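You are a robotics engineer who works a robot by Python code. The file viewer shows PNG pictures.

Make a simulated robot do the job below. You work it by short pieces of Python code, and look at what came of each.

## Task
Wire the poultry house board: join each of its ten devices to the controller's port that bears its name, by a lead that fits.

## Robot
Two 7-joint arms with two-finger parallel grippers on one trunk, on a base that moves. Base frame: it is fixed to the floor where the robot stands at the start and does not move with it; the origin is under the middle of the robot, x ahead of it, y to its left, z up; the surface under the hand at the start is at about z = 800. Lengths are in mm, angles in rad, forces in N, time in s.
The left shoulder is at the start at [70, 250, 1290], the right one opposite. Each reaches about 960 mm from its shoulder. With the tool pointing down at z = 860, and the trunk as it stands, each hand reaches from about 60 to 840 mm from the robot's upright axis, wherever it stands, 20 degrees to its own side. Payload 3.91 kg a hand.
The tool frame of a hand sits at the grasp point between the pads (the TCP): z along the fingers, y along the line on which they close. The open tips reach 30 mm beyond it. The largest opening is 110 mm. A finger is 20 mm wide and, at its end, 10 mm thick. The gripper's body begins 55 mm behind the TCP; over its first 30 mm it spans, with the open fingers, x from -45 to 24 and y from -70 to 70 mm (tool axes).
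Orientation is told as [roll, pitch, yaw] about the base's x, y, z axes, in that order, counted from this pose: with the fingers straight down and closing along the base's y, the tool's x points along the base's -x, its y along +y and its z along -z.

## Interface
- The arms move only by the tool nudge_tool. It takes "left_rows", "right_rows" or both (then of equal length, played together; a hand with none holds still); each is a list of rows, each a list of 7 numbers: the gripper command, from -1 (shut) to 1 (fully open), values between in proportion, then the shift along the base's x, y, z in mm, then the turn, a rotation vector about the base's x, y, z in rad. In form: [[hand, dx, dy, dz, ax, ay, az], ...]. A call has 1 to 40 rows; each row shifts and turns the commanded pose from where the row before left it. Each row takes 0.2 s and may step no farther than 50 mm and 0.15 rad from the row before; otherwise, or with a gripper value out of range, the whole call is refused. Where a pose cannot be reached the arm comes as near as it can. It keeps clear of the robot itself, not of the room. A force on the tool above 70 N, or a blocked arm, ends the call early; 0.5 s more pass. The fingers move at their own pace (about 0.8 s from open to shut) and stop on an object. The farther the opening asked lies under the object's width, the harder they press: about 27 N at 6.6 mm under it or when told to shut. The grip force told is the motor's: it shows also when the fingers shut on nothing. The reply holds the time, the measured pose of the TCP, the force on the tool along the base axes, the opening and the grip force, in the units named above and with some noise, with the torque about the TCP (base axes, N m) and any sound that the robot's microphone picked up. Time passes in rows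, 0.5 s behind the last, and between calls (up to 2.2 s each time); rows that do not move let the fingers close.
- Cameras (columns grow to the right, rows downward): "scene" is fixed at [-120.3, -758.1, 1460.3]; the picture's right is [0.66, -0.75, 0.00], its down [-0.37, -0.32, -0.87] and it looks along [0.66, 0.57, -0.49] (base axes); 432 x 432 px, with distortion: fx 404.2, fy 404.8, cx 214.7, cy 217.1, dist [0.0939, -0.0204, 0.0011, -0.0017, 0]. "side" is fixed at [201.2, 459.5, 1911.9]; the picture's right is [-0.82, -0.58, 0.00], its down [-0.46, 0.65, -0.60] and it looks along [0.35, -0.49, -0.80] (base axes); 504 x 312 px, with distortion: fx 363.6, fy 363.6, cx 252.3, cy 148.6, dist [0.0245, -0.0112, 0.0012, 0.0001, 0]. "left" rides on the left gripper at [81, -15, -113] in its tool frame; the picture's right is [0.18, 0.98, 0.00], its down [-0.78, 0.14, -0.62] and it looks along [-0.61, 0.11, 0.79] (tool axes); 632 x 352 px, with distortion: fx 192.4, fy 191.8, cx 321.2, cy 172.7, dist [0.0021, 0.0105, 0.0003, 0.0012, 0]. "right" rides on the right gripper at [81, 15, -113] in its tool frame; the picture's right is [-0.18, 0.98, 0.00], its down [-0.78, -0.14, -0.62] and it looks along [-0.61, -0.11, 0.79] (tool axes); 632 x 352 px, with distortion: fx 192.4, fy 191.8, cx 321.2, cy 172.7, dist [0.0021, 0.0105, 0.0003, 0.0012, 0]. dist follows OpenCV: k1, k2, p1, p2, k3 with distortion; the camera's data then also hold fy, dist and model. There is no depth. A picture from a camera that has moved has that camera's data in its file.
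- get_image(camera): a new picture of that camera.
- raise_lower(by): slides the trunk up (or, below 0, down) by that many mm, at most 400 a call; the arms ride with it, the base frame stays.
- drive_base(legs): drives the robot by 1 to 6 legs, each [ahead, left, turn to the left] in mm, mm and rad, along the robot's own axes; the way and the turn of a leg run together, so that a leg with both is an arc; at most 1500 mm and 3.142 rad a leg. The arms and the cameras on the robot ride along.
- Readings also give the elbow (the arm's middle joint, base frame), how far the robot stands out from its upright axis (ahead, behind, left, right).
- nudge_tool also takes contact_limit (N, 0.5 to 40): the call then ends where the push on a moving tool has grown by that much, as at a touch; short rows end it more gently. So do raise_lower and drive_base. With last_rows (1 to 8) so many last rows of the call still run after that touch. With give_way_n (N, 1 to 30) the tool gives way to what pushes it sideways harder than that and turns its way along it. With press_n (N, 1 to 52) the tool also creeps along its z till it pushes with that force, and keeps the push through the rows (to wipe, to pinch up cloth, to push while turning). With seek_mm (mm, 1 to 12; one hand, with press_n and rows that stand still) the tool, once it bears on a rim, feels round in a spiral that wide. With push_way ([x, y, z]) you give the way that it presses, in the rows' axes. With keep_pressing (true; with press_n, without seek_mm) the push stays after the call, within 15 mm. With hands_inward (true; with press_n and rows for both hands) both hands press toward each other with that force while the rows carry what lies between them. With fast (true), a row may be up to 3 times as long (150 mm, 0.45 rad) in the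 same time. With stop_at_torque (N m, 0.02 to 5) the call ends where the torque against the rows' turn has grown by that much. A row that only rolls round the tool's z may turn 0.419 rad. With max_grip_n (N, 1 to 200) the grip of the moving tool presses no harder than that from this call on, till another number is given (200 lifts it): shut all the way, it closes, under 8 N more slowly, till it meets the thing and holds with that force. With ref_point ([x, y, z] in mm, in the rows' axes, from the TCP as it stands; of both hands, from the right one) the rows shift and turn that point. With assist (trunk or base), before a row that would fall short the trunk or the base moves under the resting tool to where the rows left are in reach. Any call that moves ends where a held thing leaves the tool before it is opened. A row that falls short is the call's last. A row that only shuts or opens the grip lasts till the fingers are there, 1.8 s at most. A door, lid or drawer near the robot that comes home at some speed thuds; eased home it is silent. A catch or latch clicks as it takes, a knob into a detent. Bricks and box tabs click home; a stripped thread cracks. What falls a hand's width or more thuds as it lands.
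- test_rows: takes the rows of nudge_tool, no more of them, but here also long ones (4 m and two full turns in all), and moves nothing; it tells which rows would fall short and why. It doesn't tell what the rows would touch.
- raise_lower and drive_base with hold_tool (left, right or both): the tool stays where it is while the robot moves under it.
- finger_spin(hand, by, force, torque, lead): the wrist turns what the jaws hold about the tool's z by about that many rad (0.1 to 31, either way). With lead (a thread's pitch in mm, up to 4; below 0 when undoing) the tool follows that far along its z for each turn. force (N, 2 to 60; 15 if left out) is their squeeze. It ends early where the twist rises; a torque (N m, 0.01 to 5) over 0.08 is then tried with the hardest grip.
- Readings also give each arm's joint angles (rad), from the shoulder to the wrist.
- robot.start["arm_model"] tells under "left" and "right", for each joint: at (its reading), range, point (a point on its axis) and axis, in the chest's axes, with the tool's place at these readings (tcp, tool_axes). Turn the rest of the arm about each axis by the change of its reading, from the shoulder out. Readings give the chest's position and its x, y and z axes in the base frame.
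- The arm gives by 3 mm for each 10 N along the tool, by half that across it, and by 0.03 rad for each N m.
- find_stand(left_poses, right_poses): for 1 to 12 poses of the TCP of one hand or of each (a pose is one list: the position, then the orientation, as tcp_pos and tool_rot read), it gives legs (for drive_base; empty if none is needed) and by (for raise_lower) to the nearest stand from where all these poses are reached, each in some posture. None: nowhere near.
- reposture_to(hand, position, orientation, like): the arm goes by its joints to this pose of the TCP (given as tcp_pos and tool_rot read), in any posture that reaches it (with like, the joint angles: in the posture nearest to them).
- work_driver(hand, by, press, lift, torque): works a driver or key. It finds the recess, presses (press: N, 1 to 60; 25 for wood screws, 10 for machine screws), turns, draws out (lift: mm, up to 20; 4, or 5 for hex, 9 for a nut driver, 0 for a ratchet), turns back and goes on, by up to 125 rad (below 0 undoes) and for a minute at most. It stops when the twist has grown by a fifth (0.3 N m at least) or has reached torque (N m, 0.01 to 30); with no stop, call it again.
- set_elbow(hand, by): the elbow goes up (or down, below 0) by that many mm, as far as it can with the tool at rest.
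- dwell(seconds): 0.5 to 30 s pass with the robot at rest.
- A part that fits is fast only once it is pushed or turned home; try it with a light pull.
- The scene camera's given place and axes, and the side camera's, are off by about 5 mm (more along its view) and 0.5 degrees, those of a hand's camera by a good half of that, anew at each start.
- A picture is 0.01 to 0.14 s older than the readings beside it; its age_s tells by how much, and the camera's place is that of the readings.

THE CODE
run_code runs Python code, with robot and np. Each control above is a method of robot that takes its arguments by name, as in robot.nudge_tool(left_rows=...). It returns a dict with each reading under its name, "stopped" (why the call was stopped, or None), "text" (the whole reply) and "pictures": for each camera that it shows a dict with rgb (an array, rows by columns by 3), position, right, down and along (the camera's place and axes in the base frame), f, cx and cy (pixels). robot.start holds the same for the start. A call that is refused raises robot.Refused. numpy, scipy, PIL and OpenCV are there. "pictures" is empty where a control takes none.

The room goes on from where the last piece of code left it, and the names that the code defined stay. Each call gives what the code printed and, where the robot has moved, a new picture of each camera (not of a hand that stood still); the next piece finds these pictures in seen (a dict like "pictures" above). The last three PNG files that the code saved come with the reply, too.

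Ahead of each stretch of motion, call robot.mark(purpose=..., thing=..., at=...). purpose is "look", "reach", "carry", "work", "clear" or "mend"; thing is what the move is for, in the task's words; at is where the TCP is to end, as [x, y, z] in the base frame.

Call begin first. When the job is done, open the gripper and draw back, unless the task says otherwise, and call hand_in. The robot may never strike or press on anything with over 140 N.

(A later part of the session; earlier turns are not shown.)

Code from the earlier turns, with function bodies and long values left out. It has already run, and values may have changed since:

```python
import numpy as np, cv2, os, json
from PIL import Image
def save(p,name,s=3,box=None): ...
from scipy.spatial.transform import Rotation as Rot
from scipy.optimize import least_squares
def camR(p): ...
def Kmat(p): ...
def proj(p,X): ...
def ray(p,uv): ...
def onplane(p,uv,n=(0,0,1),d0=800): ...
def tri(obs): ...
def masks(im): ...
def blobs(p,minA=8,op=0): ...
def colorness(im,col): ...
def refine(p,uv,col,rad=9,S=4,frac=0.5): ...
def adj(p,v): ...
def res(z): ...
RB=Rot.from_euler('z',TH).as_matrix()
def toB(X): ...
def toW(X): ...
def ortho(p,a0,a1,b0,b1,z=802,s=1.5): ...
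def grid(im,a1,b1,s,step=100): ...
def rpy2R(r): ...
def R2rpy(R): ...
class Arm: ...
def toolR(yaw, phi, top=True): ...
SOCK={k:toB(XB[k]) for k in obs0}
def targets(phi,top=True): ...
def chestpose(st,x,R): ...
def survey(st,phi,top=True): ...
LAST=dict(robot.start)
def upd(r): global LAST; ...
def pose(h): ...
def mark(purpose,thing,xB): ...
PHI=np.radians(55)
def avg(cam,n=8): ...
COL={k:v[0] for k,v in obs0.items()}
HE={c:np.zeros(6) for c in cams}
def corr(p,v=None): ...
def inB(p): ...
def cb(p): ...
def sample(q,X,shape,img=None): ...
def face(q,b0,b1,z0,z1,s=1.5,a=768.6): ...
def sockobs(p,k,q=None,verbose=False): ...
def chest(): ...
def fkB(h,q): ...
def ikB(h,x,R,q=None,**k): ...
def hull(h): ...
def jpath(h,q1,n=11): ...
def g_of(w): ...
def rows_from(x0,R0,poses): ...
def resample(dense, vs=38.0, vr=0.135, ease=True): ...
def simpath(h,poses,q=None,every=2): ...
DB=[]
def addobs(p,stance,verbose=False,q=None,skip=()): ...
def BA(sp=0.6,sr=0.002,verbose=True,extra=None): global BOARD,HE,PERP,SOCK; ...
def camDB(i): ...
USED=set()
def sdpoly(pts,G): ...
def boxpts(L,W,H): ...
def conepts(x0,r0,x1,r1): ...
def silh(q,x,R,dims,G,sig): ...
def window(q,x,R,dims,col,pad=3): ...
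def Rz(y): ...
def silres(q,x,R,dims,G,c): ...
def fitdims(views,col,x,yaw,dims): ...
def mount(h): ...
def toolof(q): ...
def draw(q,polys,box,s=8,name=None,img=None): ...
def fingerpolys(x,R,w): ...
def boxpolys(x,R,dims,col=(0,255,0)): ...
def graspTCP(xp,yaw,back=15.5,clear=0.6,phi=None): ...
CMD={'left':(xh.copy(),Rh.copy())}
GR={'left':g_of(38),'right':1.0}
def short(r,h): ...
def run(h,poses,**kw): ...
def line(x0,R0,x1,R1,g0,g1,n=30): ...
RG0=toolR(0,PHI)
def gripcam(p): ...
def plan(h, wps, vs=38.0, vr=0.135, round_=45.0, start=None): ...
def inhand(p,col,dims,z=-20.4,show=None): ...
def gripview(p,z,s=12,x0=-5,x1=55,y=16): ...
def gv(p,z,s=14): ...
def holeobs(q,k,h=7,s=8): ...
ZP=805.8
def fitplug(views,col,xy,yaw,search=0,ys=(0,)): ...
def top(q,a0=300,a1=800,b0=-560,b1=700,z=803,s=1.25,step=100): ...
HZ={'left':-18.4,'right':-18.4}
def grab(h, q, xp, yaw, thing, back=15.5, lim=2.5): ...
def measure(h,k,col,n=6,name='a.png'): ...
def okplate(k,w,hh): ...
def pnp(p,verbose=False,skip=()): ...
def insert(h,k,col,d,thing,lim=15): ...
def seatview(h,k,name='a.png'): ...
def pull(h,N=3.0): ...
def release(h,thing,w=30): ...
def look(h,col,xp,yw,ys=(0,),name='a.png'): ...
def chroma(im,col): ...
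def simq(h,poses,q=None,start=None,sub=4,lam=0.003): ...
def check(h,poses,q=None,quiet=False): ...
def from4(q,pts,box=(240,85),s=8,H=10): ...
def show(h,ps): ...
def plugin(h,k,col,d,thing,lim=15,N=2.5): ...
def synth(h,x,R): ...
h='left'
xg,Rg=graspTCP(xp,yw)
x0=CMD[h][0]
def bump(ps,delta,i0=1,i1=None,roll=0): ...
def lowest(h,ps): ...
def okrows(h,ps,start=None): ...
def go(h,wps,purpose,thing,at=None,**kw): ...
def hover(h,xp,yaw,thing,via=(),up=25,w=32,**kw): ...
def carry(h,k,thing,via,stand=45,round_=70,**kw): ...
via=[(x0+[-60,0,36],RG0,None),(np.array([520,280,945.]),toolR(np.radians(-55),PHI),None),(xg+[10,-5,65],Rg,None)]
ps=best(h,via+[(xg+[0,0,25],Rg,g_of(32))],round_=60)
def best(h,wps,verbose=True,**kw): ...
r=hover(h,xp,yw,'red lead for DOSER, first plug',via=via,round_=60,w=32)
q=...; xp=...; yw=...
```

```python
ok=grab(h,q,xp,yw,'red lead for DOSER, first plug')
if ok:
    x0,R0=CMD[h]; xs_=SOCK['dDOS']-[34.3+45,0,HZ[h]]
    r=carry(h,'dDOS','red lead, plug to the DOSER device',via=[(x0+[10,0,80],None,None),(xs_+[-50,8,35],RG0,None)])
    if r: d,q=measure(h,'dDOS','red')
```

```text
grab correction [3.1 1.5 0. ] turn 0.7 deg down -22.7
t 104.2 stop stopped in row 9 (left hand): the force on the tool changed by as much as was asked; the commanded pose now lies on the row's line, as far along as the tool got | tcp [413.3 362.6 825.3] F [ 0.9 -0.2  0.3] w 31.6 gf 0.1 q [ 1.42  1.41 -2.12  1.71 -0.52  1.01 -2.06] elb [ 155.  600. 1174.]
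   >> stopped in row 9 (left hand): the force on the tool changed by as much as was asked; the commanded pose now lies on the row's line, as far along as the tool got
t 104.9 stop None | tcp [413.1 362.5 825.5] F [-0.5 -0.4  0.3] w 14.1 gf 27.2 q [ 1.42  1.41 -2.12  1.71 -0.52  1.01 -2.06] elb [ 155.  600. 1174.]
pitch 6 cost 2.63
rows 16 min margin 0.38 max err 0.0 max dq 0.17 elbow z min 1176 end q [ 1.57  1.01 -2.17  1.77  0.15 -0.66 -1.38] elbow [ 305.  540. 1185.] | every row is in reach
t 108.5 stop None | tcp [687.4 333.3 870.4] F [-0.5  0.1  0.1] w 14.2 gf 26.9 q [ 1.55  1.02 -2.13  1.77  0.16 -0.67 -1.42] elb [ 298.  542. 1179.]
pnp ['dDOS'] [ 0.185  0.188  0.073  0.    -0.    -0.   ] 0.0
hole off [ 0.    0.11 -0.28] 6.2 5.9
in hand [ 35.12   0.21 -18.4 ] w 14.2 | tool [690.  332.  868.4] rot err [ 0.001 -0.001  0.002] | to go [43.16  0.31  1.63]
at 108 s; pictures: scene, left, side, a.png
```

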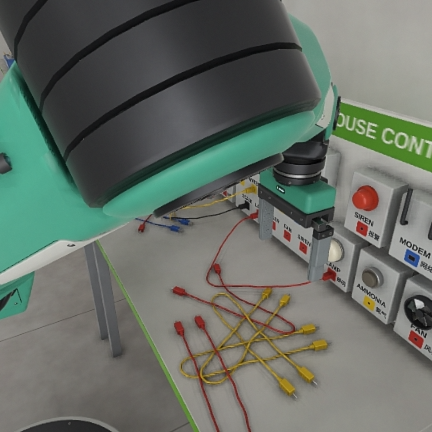

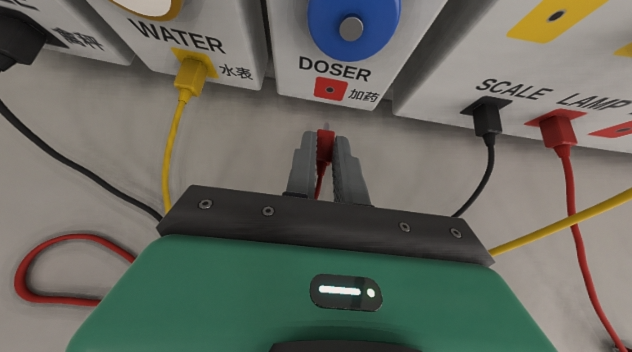

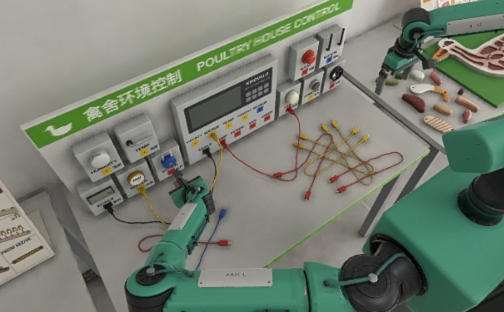

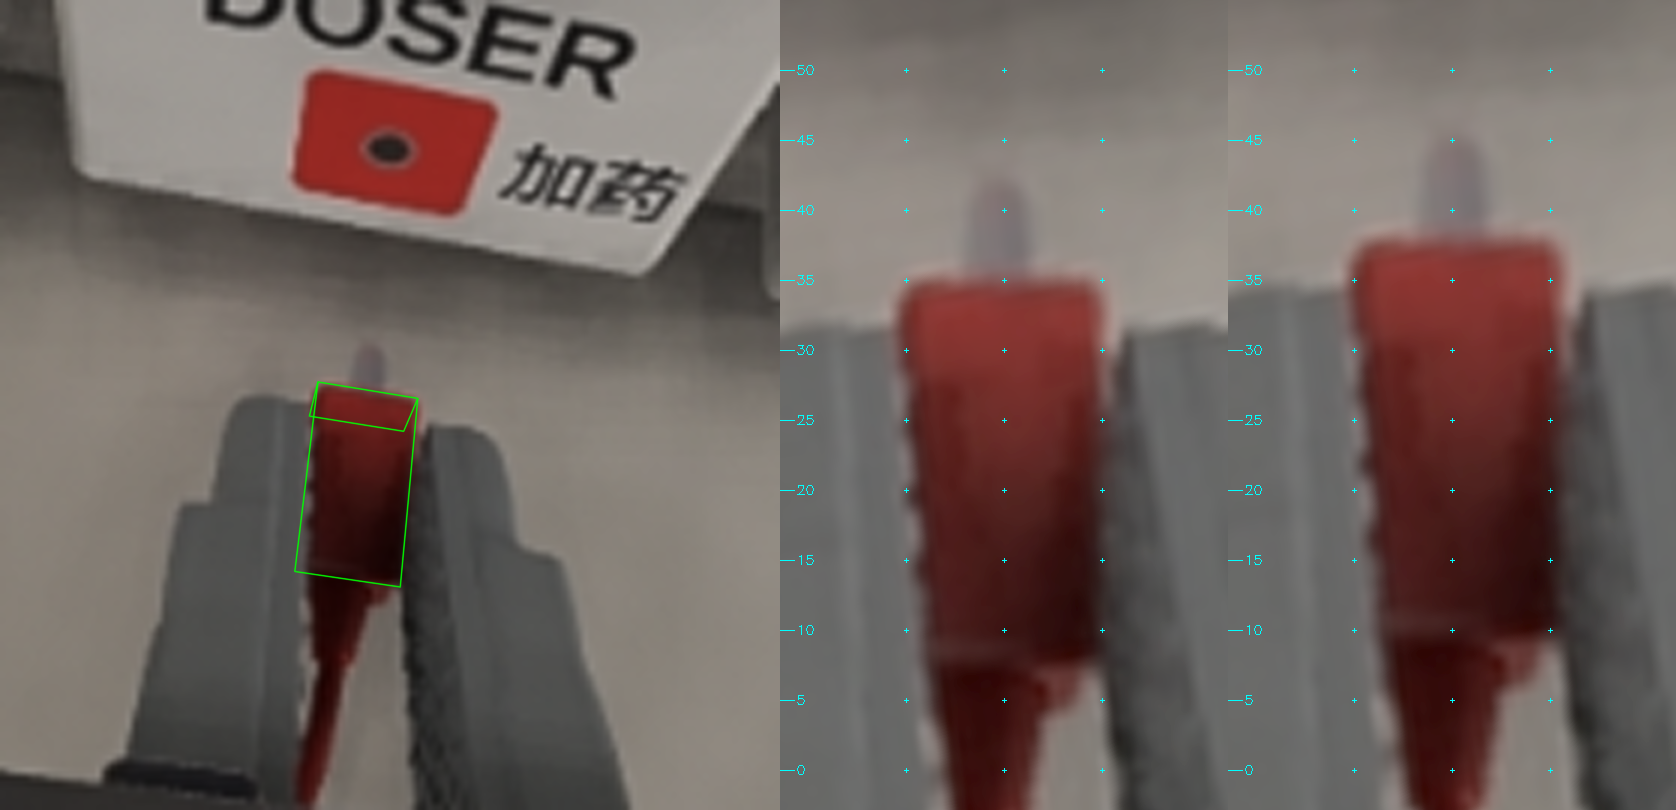

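```python
def pnp(p,verbose=False,skip=()):
    q=cb(p); v=np.zeros(6); o={}; ho={}; hh_=p['cam']
    xr=pose(hh_)[0]+ROFF[hh_]
    for it in range(3):
        o={}; ho={}
        for k in SOCK:
            if k in USED or k in skip: continue
            r=sockobs(p,k,q=q)
            if r is not None and okplate(k,r[1],r[2]) and np.linalg.norm(r[3]-SOCK[k])<(9 if it==0 else 3): o[k]=r[0]; continue
            if it>0 and COL[k] in('red','yel') and np.linalg.norm(SOCK[k]-q['position'])<330:
                r=holeobs(q,k); dia=6.1 if COL[k]=='red' else 4.8
                if r is not None and abs(r[1]-dia)<.8 and abs(r[2]-dia+.15)<.8 and np.linalg.norm(r[3]-SOCK[k])<3.5: ho[k]=r[0]
        X=np.array([SOCK[k] for k in o]+[SOCK[k]-[.3,0,0] for k in ho]).reshape(-1,3);U=np.array(list(o.values())+list(ho.values())).reshape(-1,2)
        sg=np.array([.12]*len(o)+[.2]*len(ho))[:,None]
        def f(v):
            qq=inB(corr(p,HE[hh_]+v))
            return np.r_[((proj(qq,X)-U)/sg).ravel() if len(X) else [],v/np.r_[[1.1]*3,[.002]*3],(toolof(qq)[0]-xr)/1.0]
        v=least_squares(f,np.zeros(6),loss='soft_l1',f_scale=2,x_scale='jac').x; q=inB(corr(p,HE[hh_]+v))
    if verbose: print('pnp',list(o),list(ho),v.round(4),'max px %.2f'%np.abs(proj(q,X)-U).max() if len(X) else '','cam-reading',(toolof(q)[0]-pose(hh_)[0]).round(1))
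    q['nobs']=len(o); q['obs']=o; q['raw']=p
    return q
ROFF={'left':np.array([0.9,-0.9,-1.2]),'right':np.zeros(3)}
d,q=measure(h,'dDOS','red')
```

```text
pnp ['dDOS'] ['cHUM'] [ 0.177  0.326 -0.291  0.     0.    -0.   ] max px 0.02 cam-reading [ 2.3 -1.2 -1.7]
hole off [ 0.    0.13 -0.26] 6.2 5.9
in hand [ 35.12   0.17 -18.4 ] w 14.2 | tool [689.8 332.1 868.7] rot err [ 0.002 -0.001  0.002] | to go [43.41  0.29  1.34]
at 108 s; pictures: a.png
```

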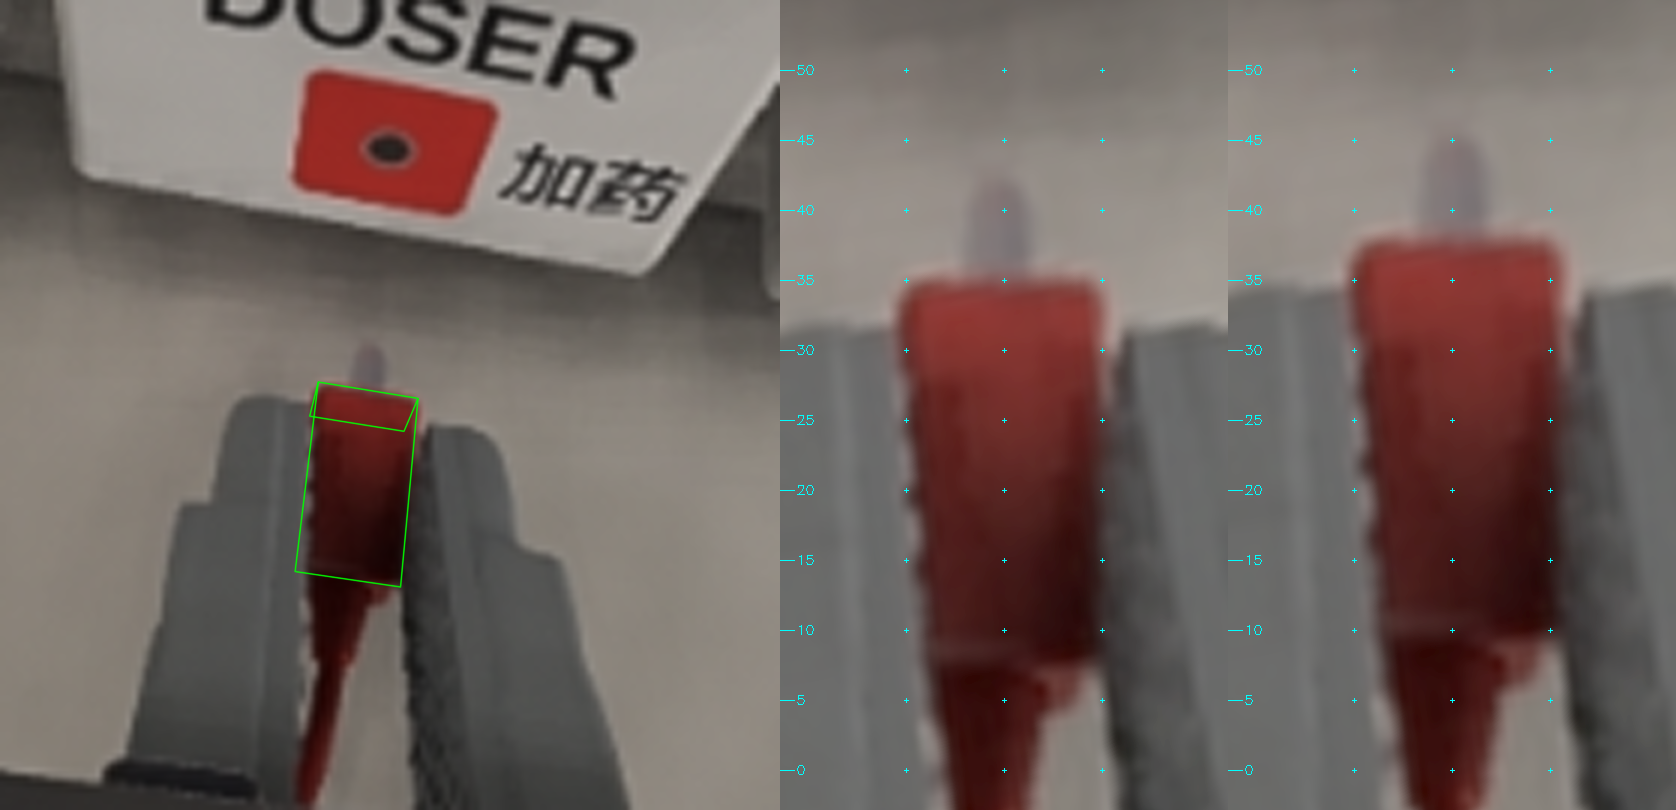

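```python
ok,q=plugin(h,'dDOS','red',d,'red plug into the DOSER device'); print(ok)
Si=cb(avg('side',8)); Sc=cb(avg('scene',8))
Image.fromarray(np.hstack([top(Si,330,800,150,650,804,2,50),top(Sc,330,800,100,450,804,2,50)])).save('b.png')
xp,yw,c=fitplug([Si],'red',[462,300],np.radians(-110),ys=(-15,0,15)); print(xp,np.degrees(yw),c)
```

```text
t 111.5 stop stopped in row 10 (left hand): the force on the tool changed by as much as was asked; the commanded pose now lies on the row's line, as far along as the tool got | tcp [732.5 333.5 871.3] F [-4.1  1.1 -0.1] w 14.1 gf 26.7 q [ 1.57  0.94 -2.13  1.63  0.26 -0.59 -1.46] elb [ 325.  521. 1183.]
   >> heard: snap
   >> stopped in row 10 (left hand): the force on the tool changed by as much as was asked; the commanded pose now lies on the row's line, as far along as the tool got
went 45.0 of 43.4 snap
pnp ['cHUM'] [] [ 0.512 -0.579  0.373 -0.    -0.001  0.   ] max px 0.00 cam-reading [ 0.6 -0.8  0.1]
tool [733.1 332.7 871.4] rel socket [ 35.2   0.  -19.5]
t 112.2 stop None | tcp [732.3 333.4 871. ] F [ 4.1  0.3 -0.6] w 14.1 gf 26.8 q [ 1.56  0.94 -2.12  1.64  0.24 -0.6  -1.45] elb [ 327.  523. 1180.]
   >> left_mean force: [2.8, -0.62, -0.08]
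   >> right_mean force: [-0.05, 0.23, -0.25]
pull 4.1 N, moved -0.2 of -3.1
True
[454.011 303.268 805.8  ] -123.01050362490923 0.09683282494678971
at 112 s; pictures: scene, left, side, a.png, b.png
```

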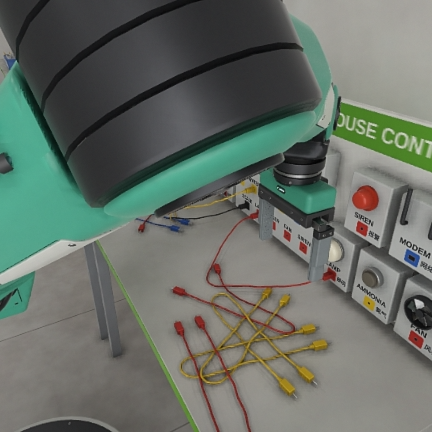

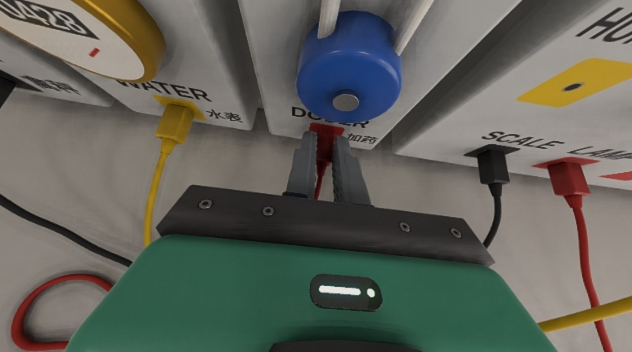

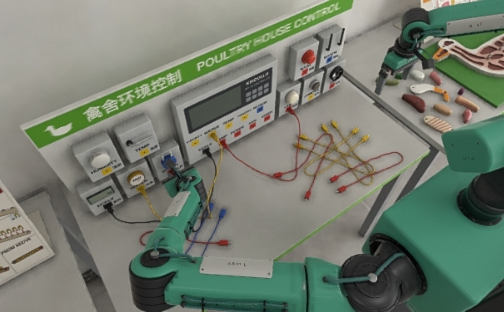

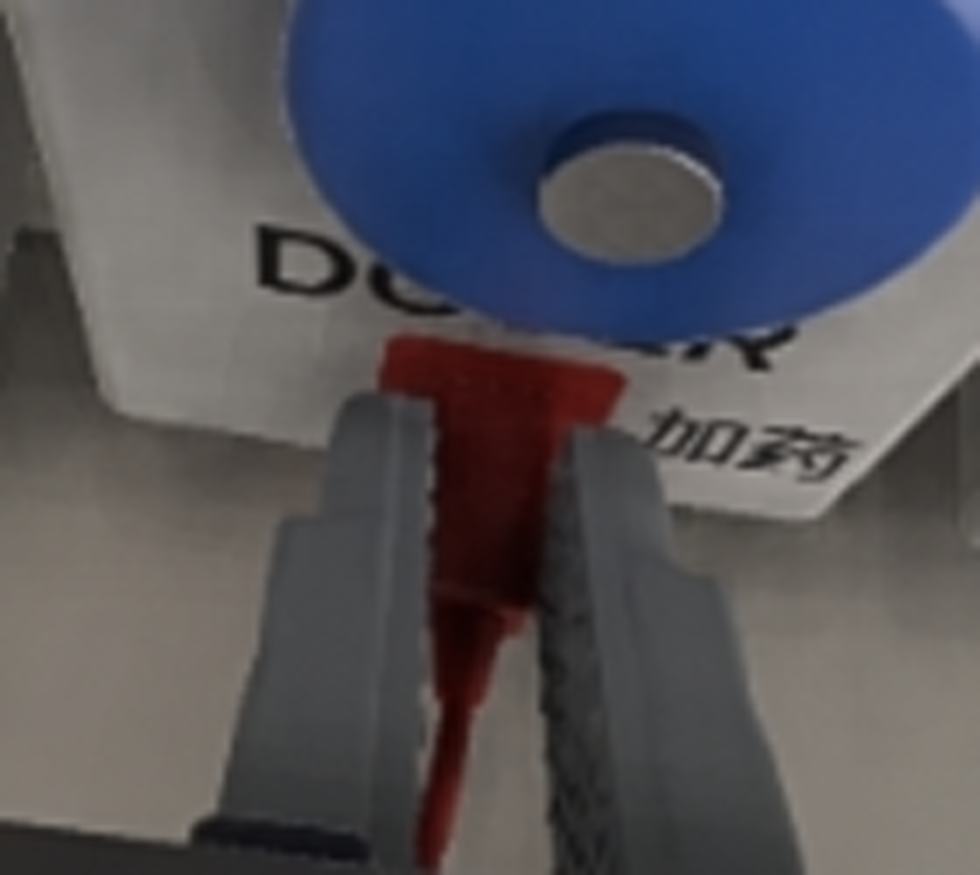

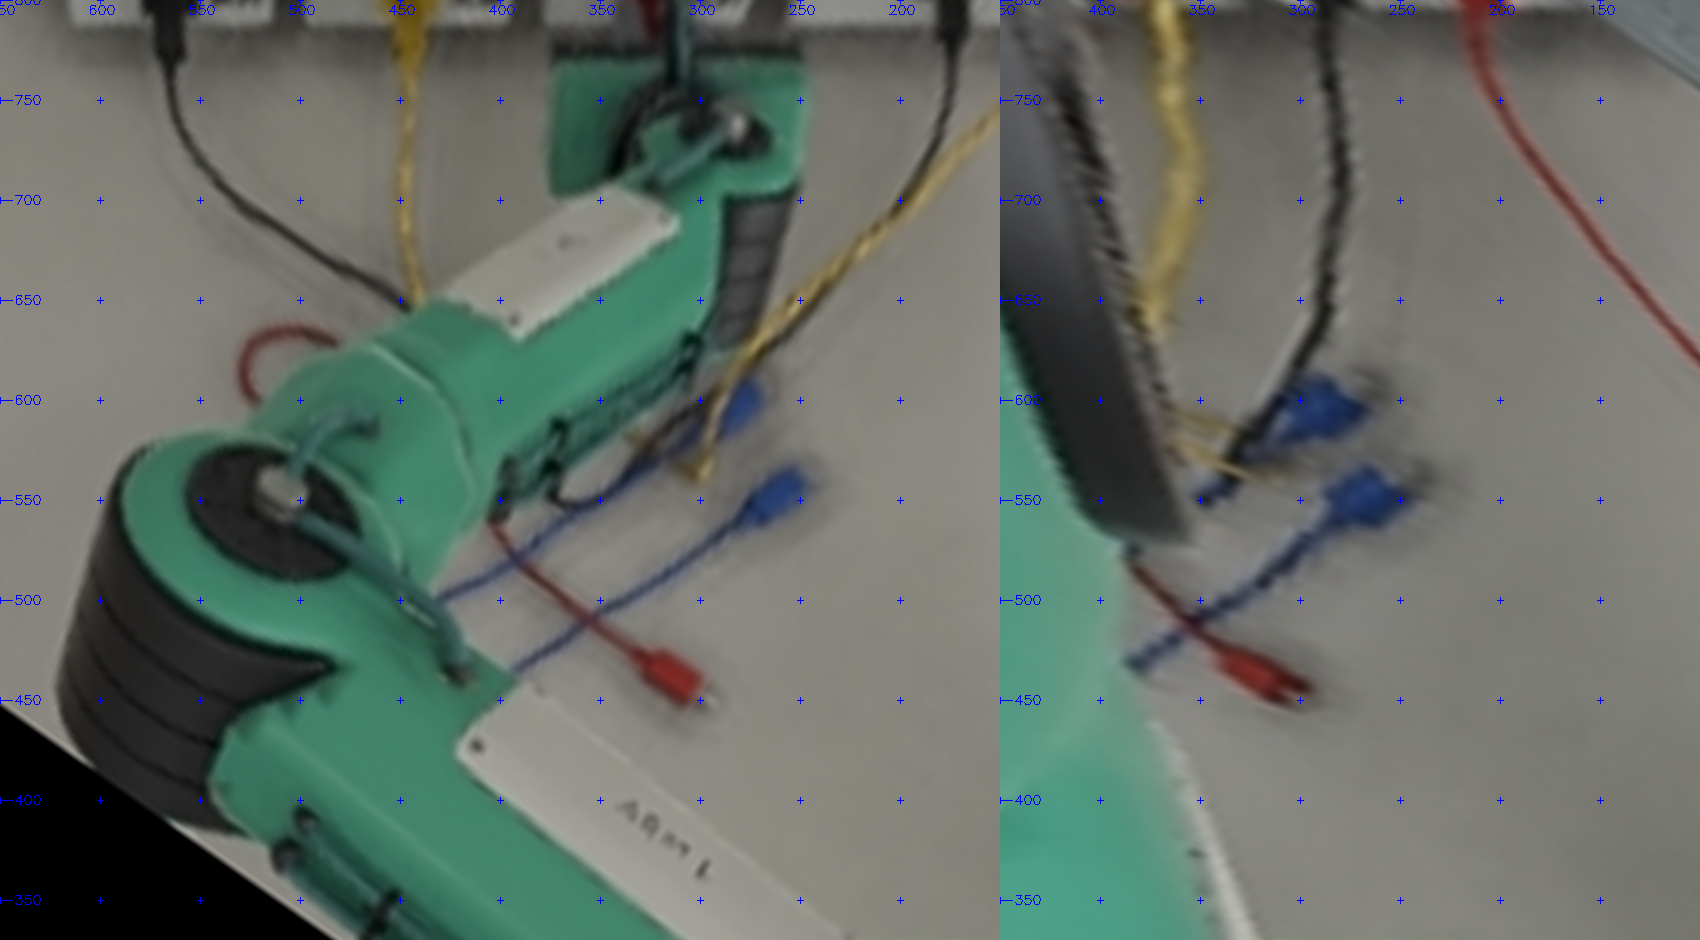

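```python
xg,Rg=graspTCP(xp,yw)
release(h,'red plug in the DOSER device'); x0=CMD[h][0]
via=[(x0+[-55,0,42],RG0,None),(np.array([570,335,935.]),toolR(np.radians(-62),PHI),None),(xg+[10,0,70],Rg,None)]
r=hover(h,xp,yw,'red lead for DOSER, second plug',via=via,round_=50,w=32)
if r: q,xp,yw=look(h,'red',xp,yw)
```

```text
t 112.7 stop None | tcp [732.  332.6 872.4] F [ 0.   0.9 -0.1] w 30.2 gf 0.0 q [ 1.56  0.94 -2.12  1.64  0.24 -0.6  -1.45] elb [ 323.  518. 1184.]
pitch 9 cost 2.99
rows 21 min margin 0.30 max err 0.0 max dq 0.16 elbow z min 1187 end q [ 1.6   1.08 -2.27  1.5  -0.52  1.33 -2.22] elbow [ 280.  557. 1188.] | every row is in reach
t 117.5 stop None | tcp [471.2 333.1 852.8] F [-0.7 -0.9  0. ] w 32.3 gf 0.0 q [ 1.54  1.11 -2.16  1.51 -0.57  1.35 -2.18] elb [ 263.  563. 1179.]
pnp [] [] [-0.911 -0.26  -0.306 -0.     0.     0.   ]  cam-reading [ 0.3 -0.4 -1.4]
plug [454.3 303.3 805.8] yaw -123.4 fit 0.140 tool [471.5 332.7 851.4]
at 118 s; pictures: scene, left, side, a.png
```

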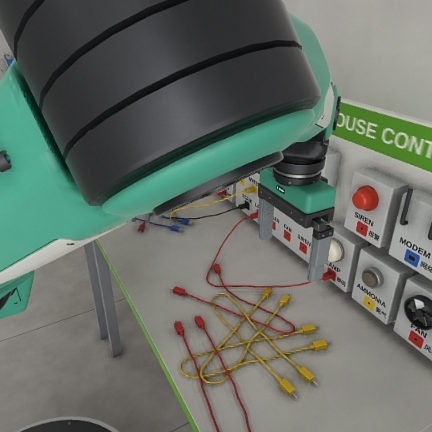

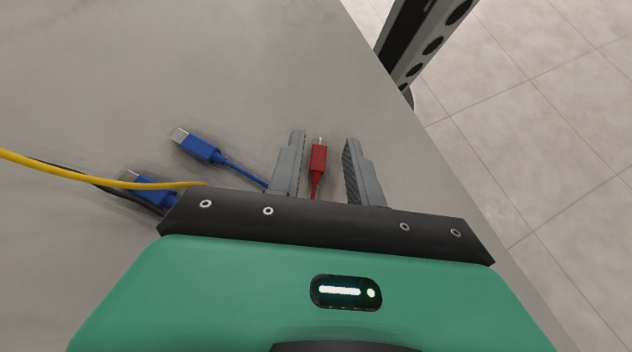

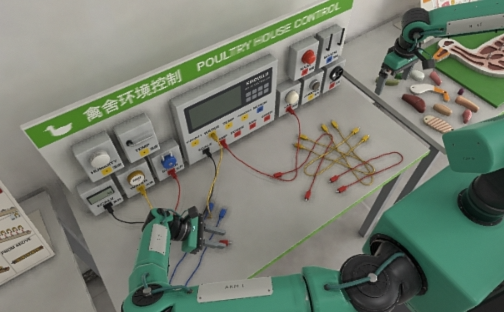

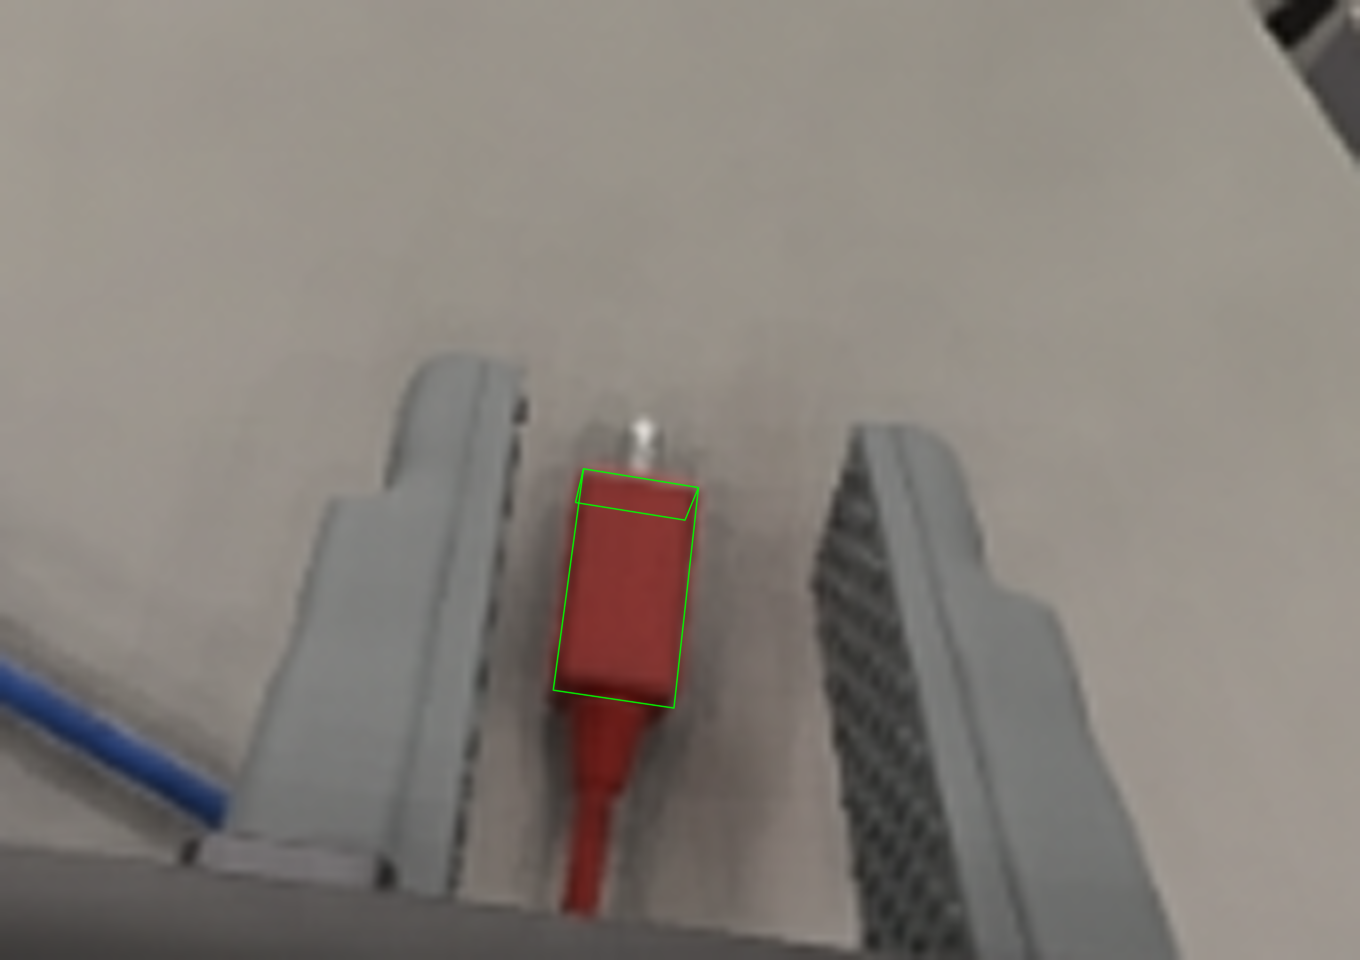

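```python
ok=grab(h,q,xp,yw,'red lead for DOSER, second plug')
if ok:
    x0,R0=CMD[h]; xs_=SOCK['cDOS']-[34.3+45,0,HZ[h]]
    r=carry(h,'cDOS','red lead, plug to the DOSER port',via=[(x0+[-5,-20,85],None,None),(np.array([520,140,925.]),toolR(np.radians(-45),PHI),None),(xs_+[-45,5,20],RG0,None)])
    if r: d,q=measure(h,'cDOS','red')
Si=cb(avg('side',8)); Sc=cb(avg('scene',8))
Image.fromarray(np.hstack([top(Si,330,800,150,650,804,2,50),top(Sc,330,800,0,400,804,2,50)])).save('b.png')
```

```text
grab correction [ 1.7 -0.7  0. ] turn 0.4 deg down -26.8
t 119.6 stop stopped in row 7 (left hand): the force on the tool changed by as much as was asked; the commanded pose now lies on the row's line, as far along as the tool got | tcp [473.3 332.7 824.6] F [ 1.  -0.7  0.7] w 32.3 gf 0.0 q [ 1.47  1.07 -2.15  1.45 -0.56  1.34 -2.23] elb [ 280.  557. 1167.]
   >> stopped in row 7 (left hand): the force on the tool changed by as much as was asked; the commanded pose now lies on the row's line, as far along as the tool got
t 120.2 stop None | tcp [472.9 332.6 824.7] F [ 0.1 -0.5  0.4] w 14.1 gf 26.5 q [ 1.47  1.08 -2.15  1.45 -0.56  1.34 -2.23] elb [ 278.  553. 1162.]
pitch 9 cost 3.78
rows 19 min margin 0.31 max err 0.0 max dq 0.22 elbow z min 1118 end q [ 1.37  0.51 -1.84  1.75  0.29 -1.18 -1.43] elbow [ 427.  388. 1118.] | every row is in reach
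t 125.0 stop None | tcp [687.4  55.4 884.7] F [ 0.3  0.6 -0.5] w 14.1 gf 26.8 q [ 1.36  0.52 -1.84  1.77  0.29 -1.19 -1.44] elb [ 423.  389. 1114.]
pnp ['cMOD', 'cDOS', 'cFAN', 'cSIR'] ['cAMM'] [-0.363 -0.511 -0.158  0.002 -0.001 -0.001] max px 0.14 cam-reading [ 0.5 -1.1 -1.5]
hole off [ 0.    0.1  -0.56] 6.2 6.0
in hand [ 34.88   0.17 -18.4 ] w 14.1 | tool [687.9  54.3 883.2] rot err [ 0.003  0.004 -0.001] | to go [45.59  1.14  0.08]
at 125 s; pictures: scene, left, side, a.png, b.png
```

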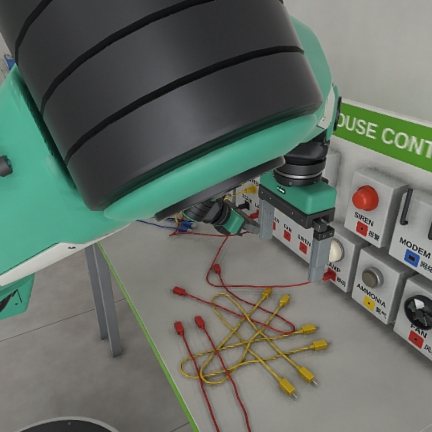

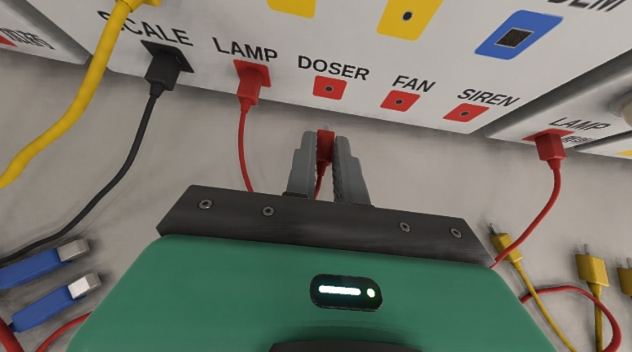

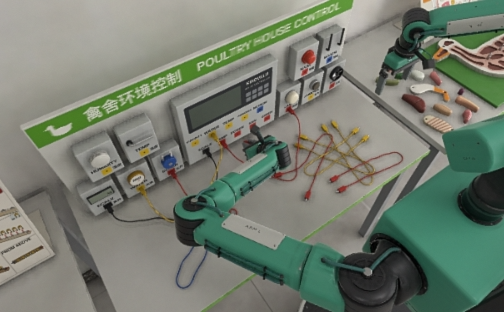

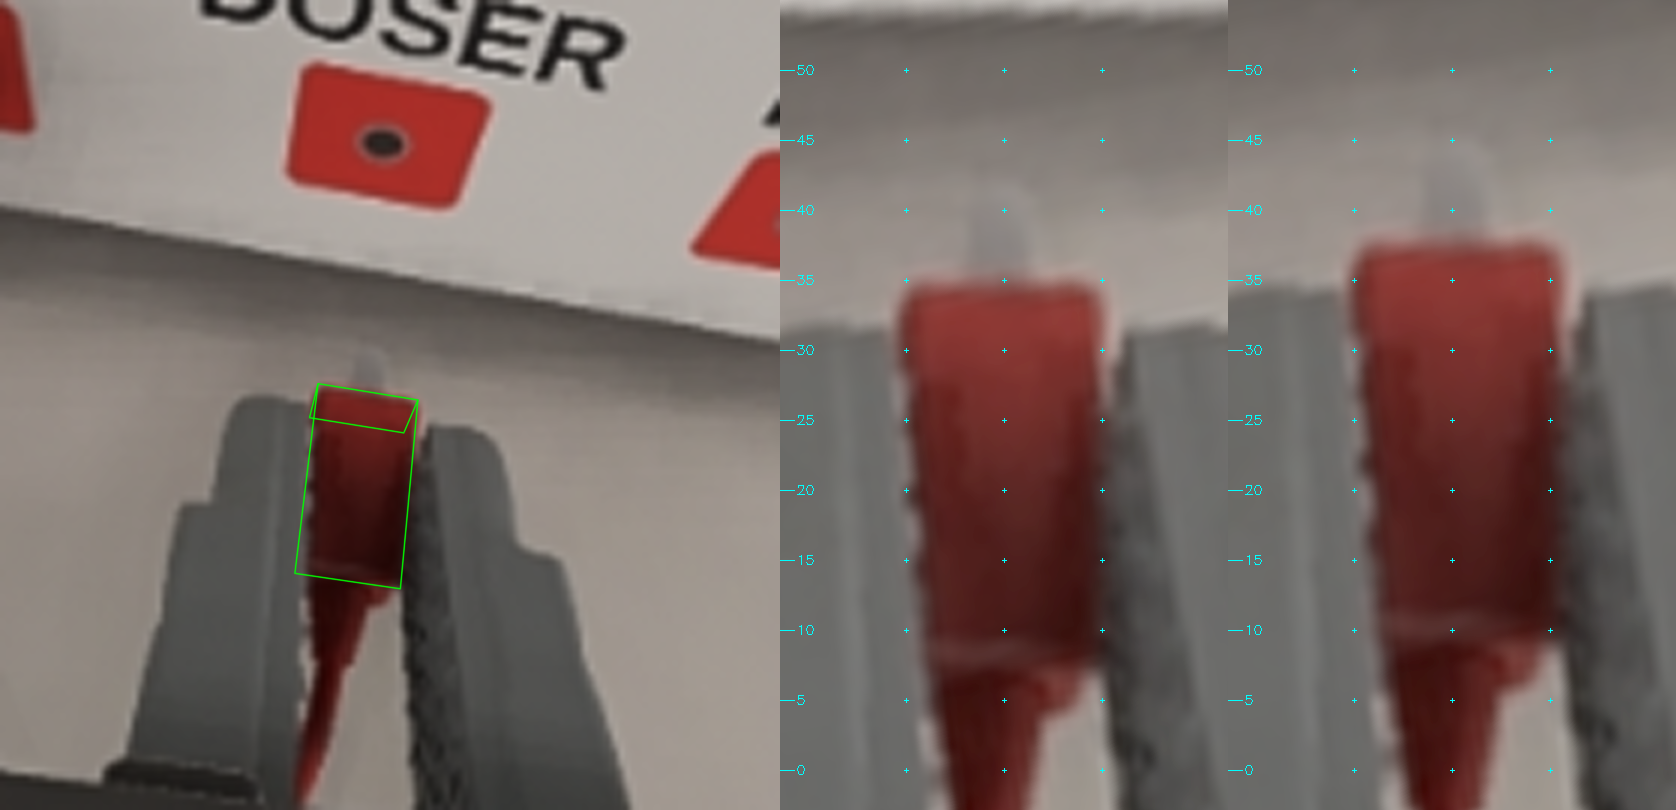

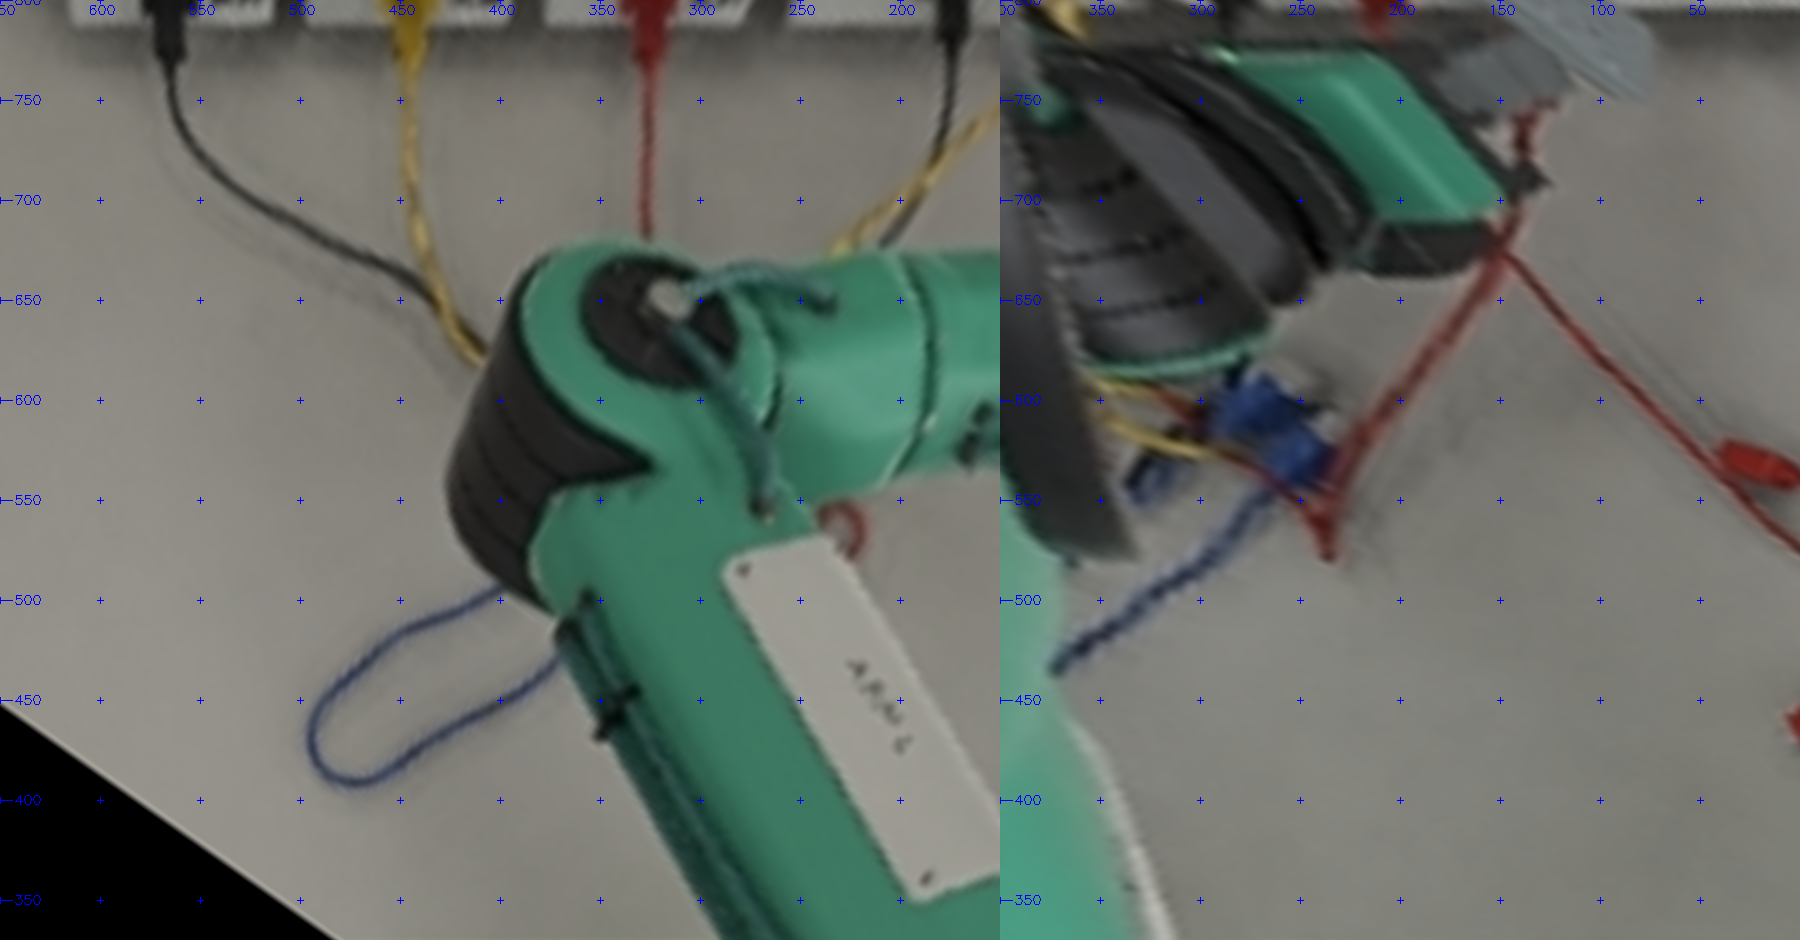

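```python
DB.append((q['raw'],1,q['obs']))
ok,q=plugin(h,'cDOS','red',d,'red plug into the DOSER port'); print(ok)
```

```text
t 128.3 stop stopped in row 11 (left hand): the force on the tool changed by as much as was asked; the commanded pose now lies on the row's line, as far along as the tool got | tcp [731.8  55.8 884.4] F [-3.  -0.1 -0.9] w 14.1 gf 27.1 q [ 1.37  0.48 -1.82  1.62  0.33 -1.09 -1.5 ] elb [ 428.  374. 1118.]
   >> heard: snap
   >> stopped in row 11 (left hand): the force on the tool changed by as much as was asked; the commanded pose now lies on the row's line, as far along as the tool got
went 44.5 of 45.6 snap
pnp ['cTEM', 'cAMM', 'cMOD', 'cFAN', 'cSIR'] [] [ 1.839  0.22  -0.583  0.002 -0.    -0.001] max px 0.06 cam-reading [ 1.5 -0.2 -1.1]
tool [733.4  55.6 883.3] rel socket [ 34.9  -0.  -18.3]
t 129.0 stop None | tcp [731.8  56.  884.3] F [ 4.1 -1.6 -1.2] w 14.1 gf 26.4 q [ 1.37  0.48 -1.82  1.63  0.32 -1.09 -1.49] elb [ 430.  378. 1121.]
   >> left_mean force: [2.88, -2.5, -0.92]
   >> right_mean force: [-0.31, 0.39, -0.32]
pull 4.1 N, moved -0.1 of -2.6
True
at 129 s; pictures: scene, left, side, a.png
```

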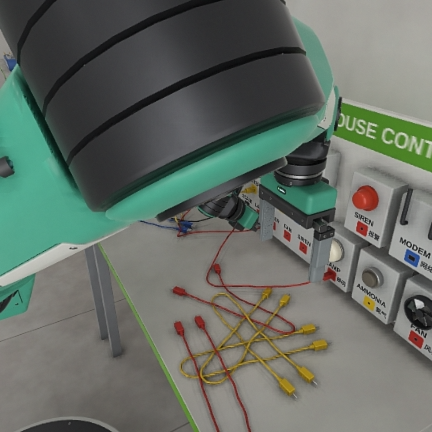

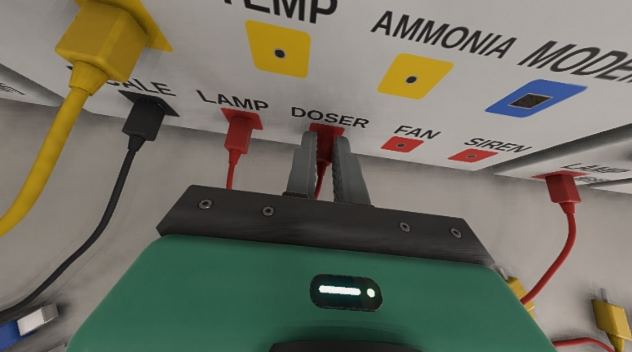

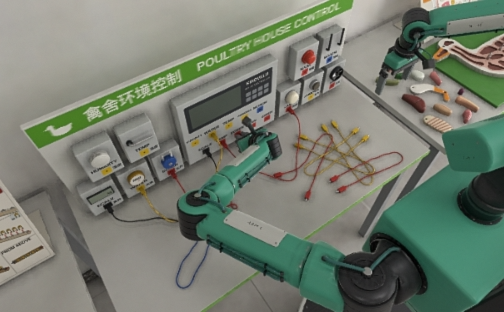

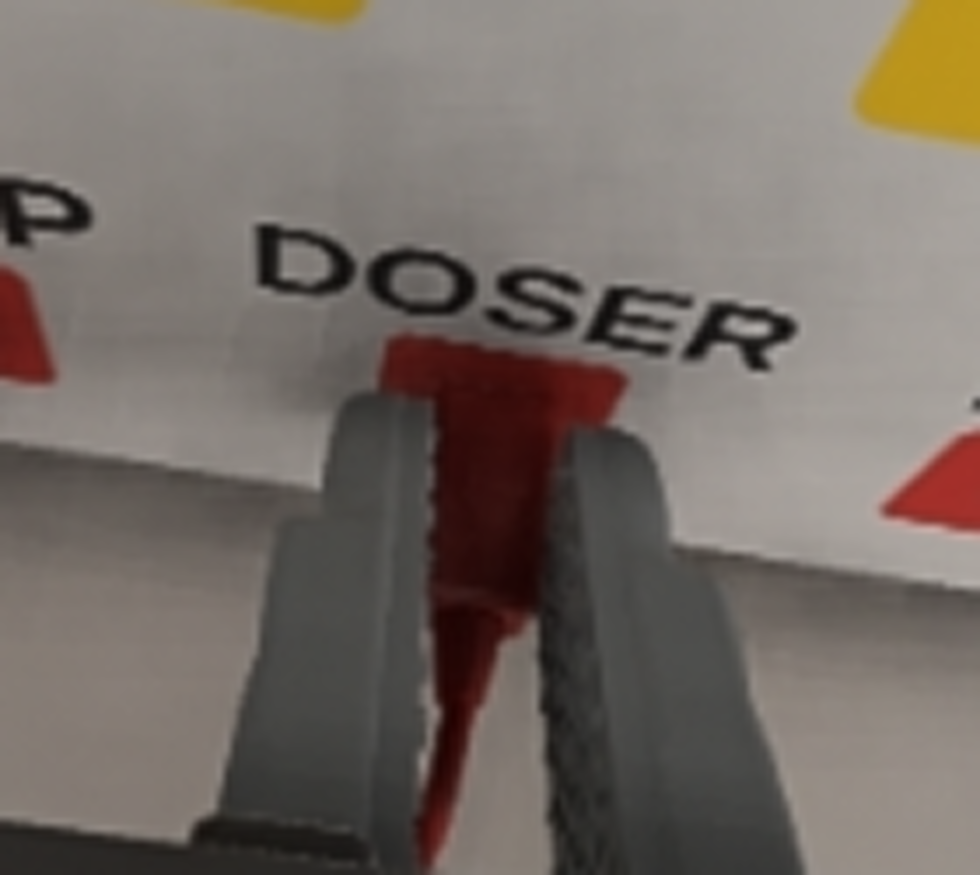

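```python
CMD['right']=(pose('right')[0],RB.T@rpy2R([0,0,-0.357])); GR['right']=1.0
xw=np.array([470,-560,1010.]); Rw=toolR(np.radians(45),PHI)
for seed in ([1.3,1.2,-1.9,1.8,0.,-0.5,-1.6],[1.0,1.3,-1.5,1.8,0.,-0.5,-1.6]):
    qw,err,mg,P=ikB('right',xw,Rw,seed,center=0); print(qw.round(2),err,mg)
    jpath('right',qw)
```

```text
[ 2.97  2.34 -2.46  1.91  1.62 -1.52 -3.  ] 303.60848167736015 0.0
0.0 [ 485. -354. 1131.] max a 530.0 min z 1101.0 b -434.0 -274.0 elbow [ 214. -585. 1426.]
0.1 [ 496. -371. 1199.] max a 541.0 min z 1149.0 b -488.0 -300.0 elbow [ 129. -587. 1457.]
0.2 [ 505. -417. 1288.] max a 548.0 min z 1222.0 b -548.0 -352.0 elbow [  38. -589. 1458.]
0.3 [ 488. -503. 1381.] max a 531.0 min z 1310.0 b -614.0 -420.0 elbow [ -49. -590. 1428.]
0.4 [ 431. -626. 1441.] max a 466.0 min z 1353.0 b -679.0 -510.0 elbow [-121. -592. 1369.]
0.5 [ 348. -757. 1428.] max a 401.0 min z 1310.0 b -802.0 -593.0 elbow [-168. -593. 1289.]
0.6 [ 282. -854. 1330.] max a 345.0 min z 1232.0 b -914.0 -684.0 elbow [-186. -594. 1196.]
0.7 [ 274. -879. 1183.] max a 340.0 min z 1132.0 b -947.0 -738.0 elbow [-170. -593. 1103.]
0.8 [ 327. -821. 1051.] max a 389.0 min z 1019.0 b -891.0 -689.0 elbow [-123. -591. 1020.]
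0.9 [ 406. -701.  984.] max a 454.0 min z 930.0 b -807.0 -613.0 elbow [ -49. -589.  959.]
1.0 [ 460. -560.  991.] max a 506.0 min z 926.0 b -716.0 -490.0 elbow [  41. -585.  926.]
[ 2.97  2.33 -2.46  1.91  1.62 -1.51 -3.  ] 300.5941669164291 0.0
0.0 [ 485. -354. 1131.] max a 530.0 min z 1101.0 b -434.0 -274.0 elbow [ 214. -585. 1426.]
0.1 [ 496. -371. 1199.] max a 541.0 min z 1149.0 b -489.0 -300.0 elbow [ 129. -587. 1457.]
0.2 [ 505. -417. 1287.] max a 548.0 min z 1221.0 b -549.0 -352.0 elbow [  38. -589. 1457.]
0.3 [ 489. -503. 1380.] max a 531.0 min z 1309.0 b -614.0 -420.0 elbow [ -48. -591. 1427.]
0.4 [ 432. -626. 1440.] max a 467.0 min z 1352.0 b -679.0 -511.0 elbow [-120. -593. 1368.]
0.5 [ 350. -757. 1427.] max a 402.0 min z 1309.0 b -803.0 -594.0 elbow [-167. -594. 1288.]
0.6 [ 285. -853. 1329.] max a 348.0 min z 1232.0 b -914.0 -684.0 elbow [-184. -595. 1196.]
0.7 [ 277. -878. 1183.] max a 343.0 min z 1133.0 b -947.0 -737.0 elbow [-168. -594. 1103.]
0.8 [ 331. -820. 1052.] max a 392.0 min z 1020.0 b -891.0 -688.0 elbow [-121. -593. 1021.]
0.9 [ 409. -700.  986.] max a 456.0 min z 932.0 b -807.0 -613.0 elbow [ -48. -590.  960.]
1.0 [ 461. -560.  993.] max a 507.0 min z 928.0 b -716.0 -490.0 elbow [  42. -587.  928.]
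at 129 s; pictures: none, as the robot has not moved
```

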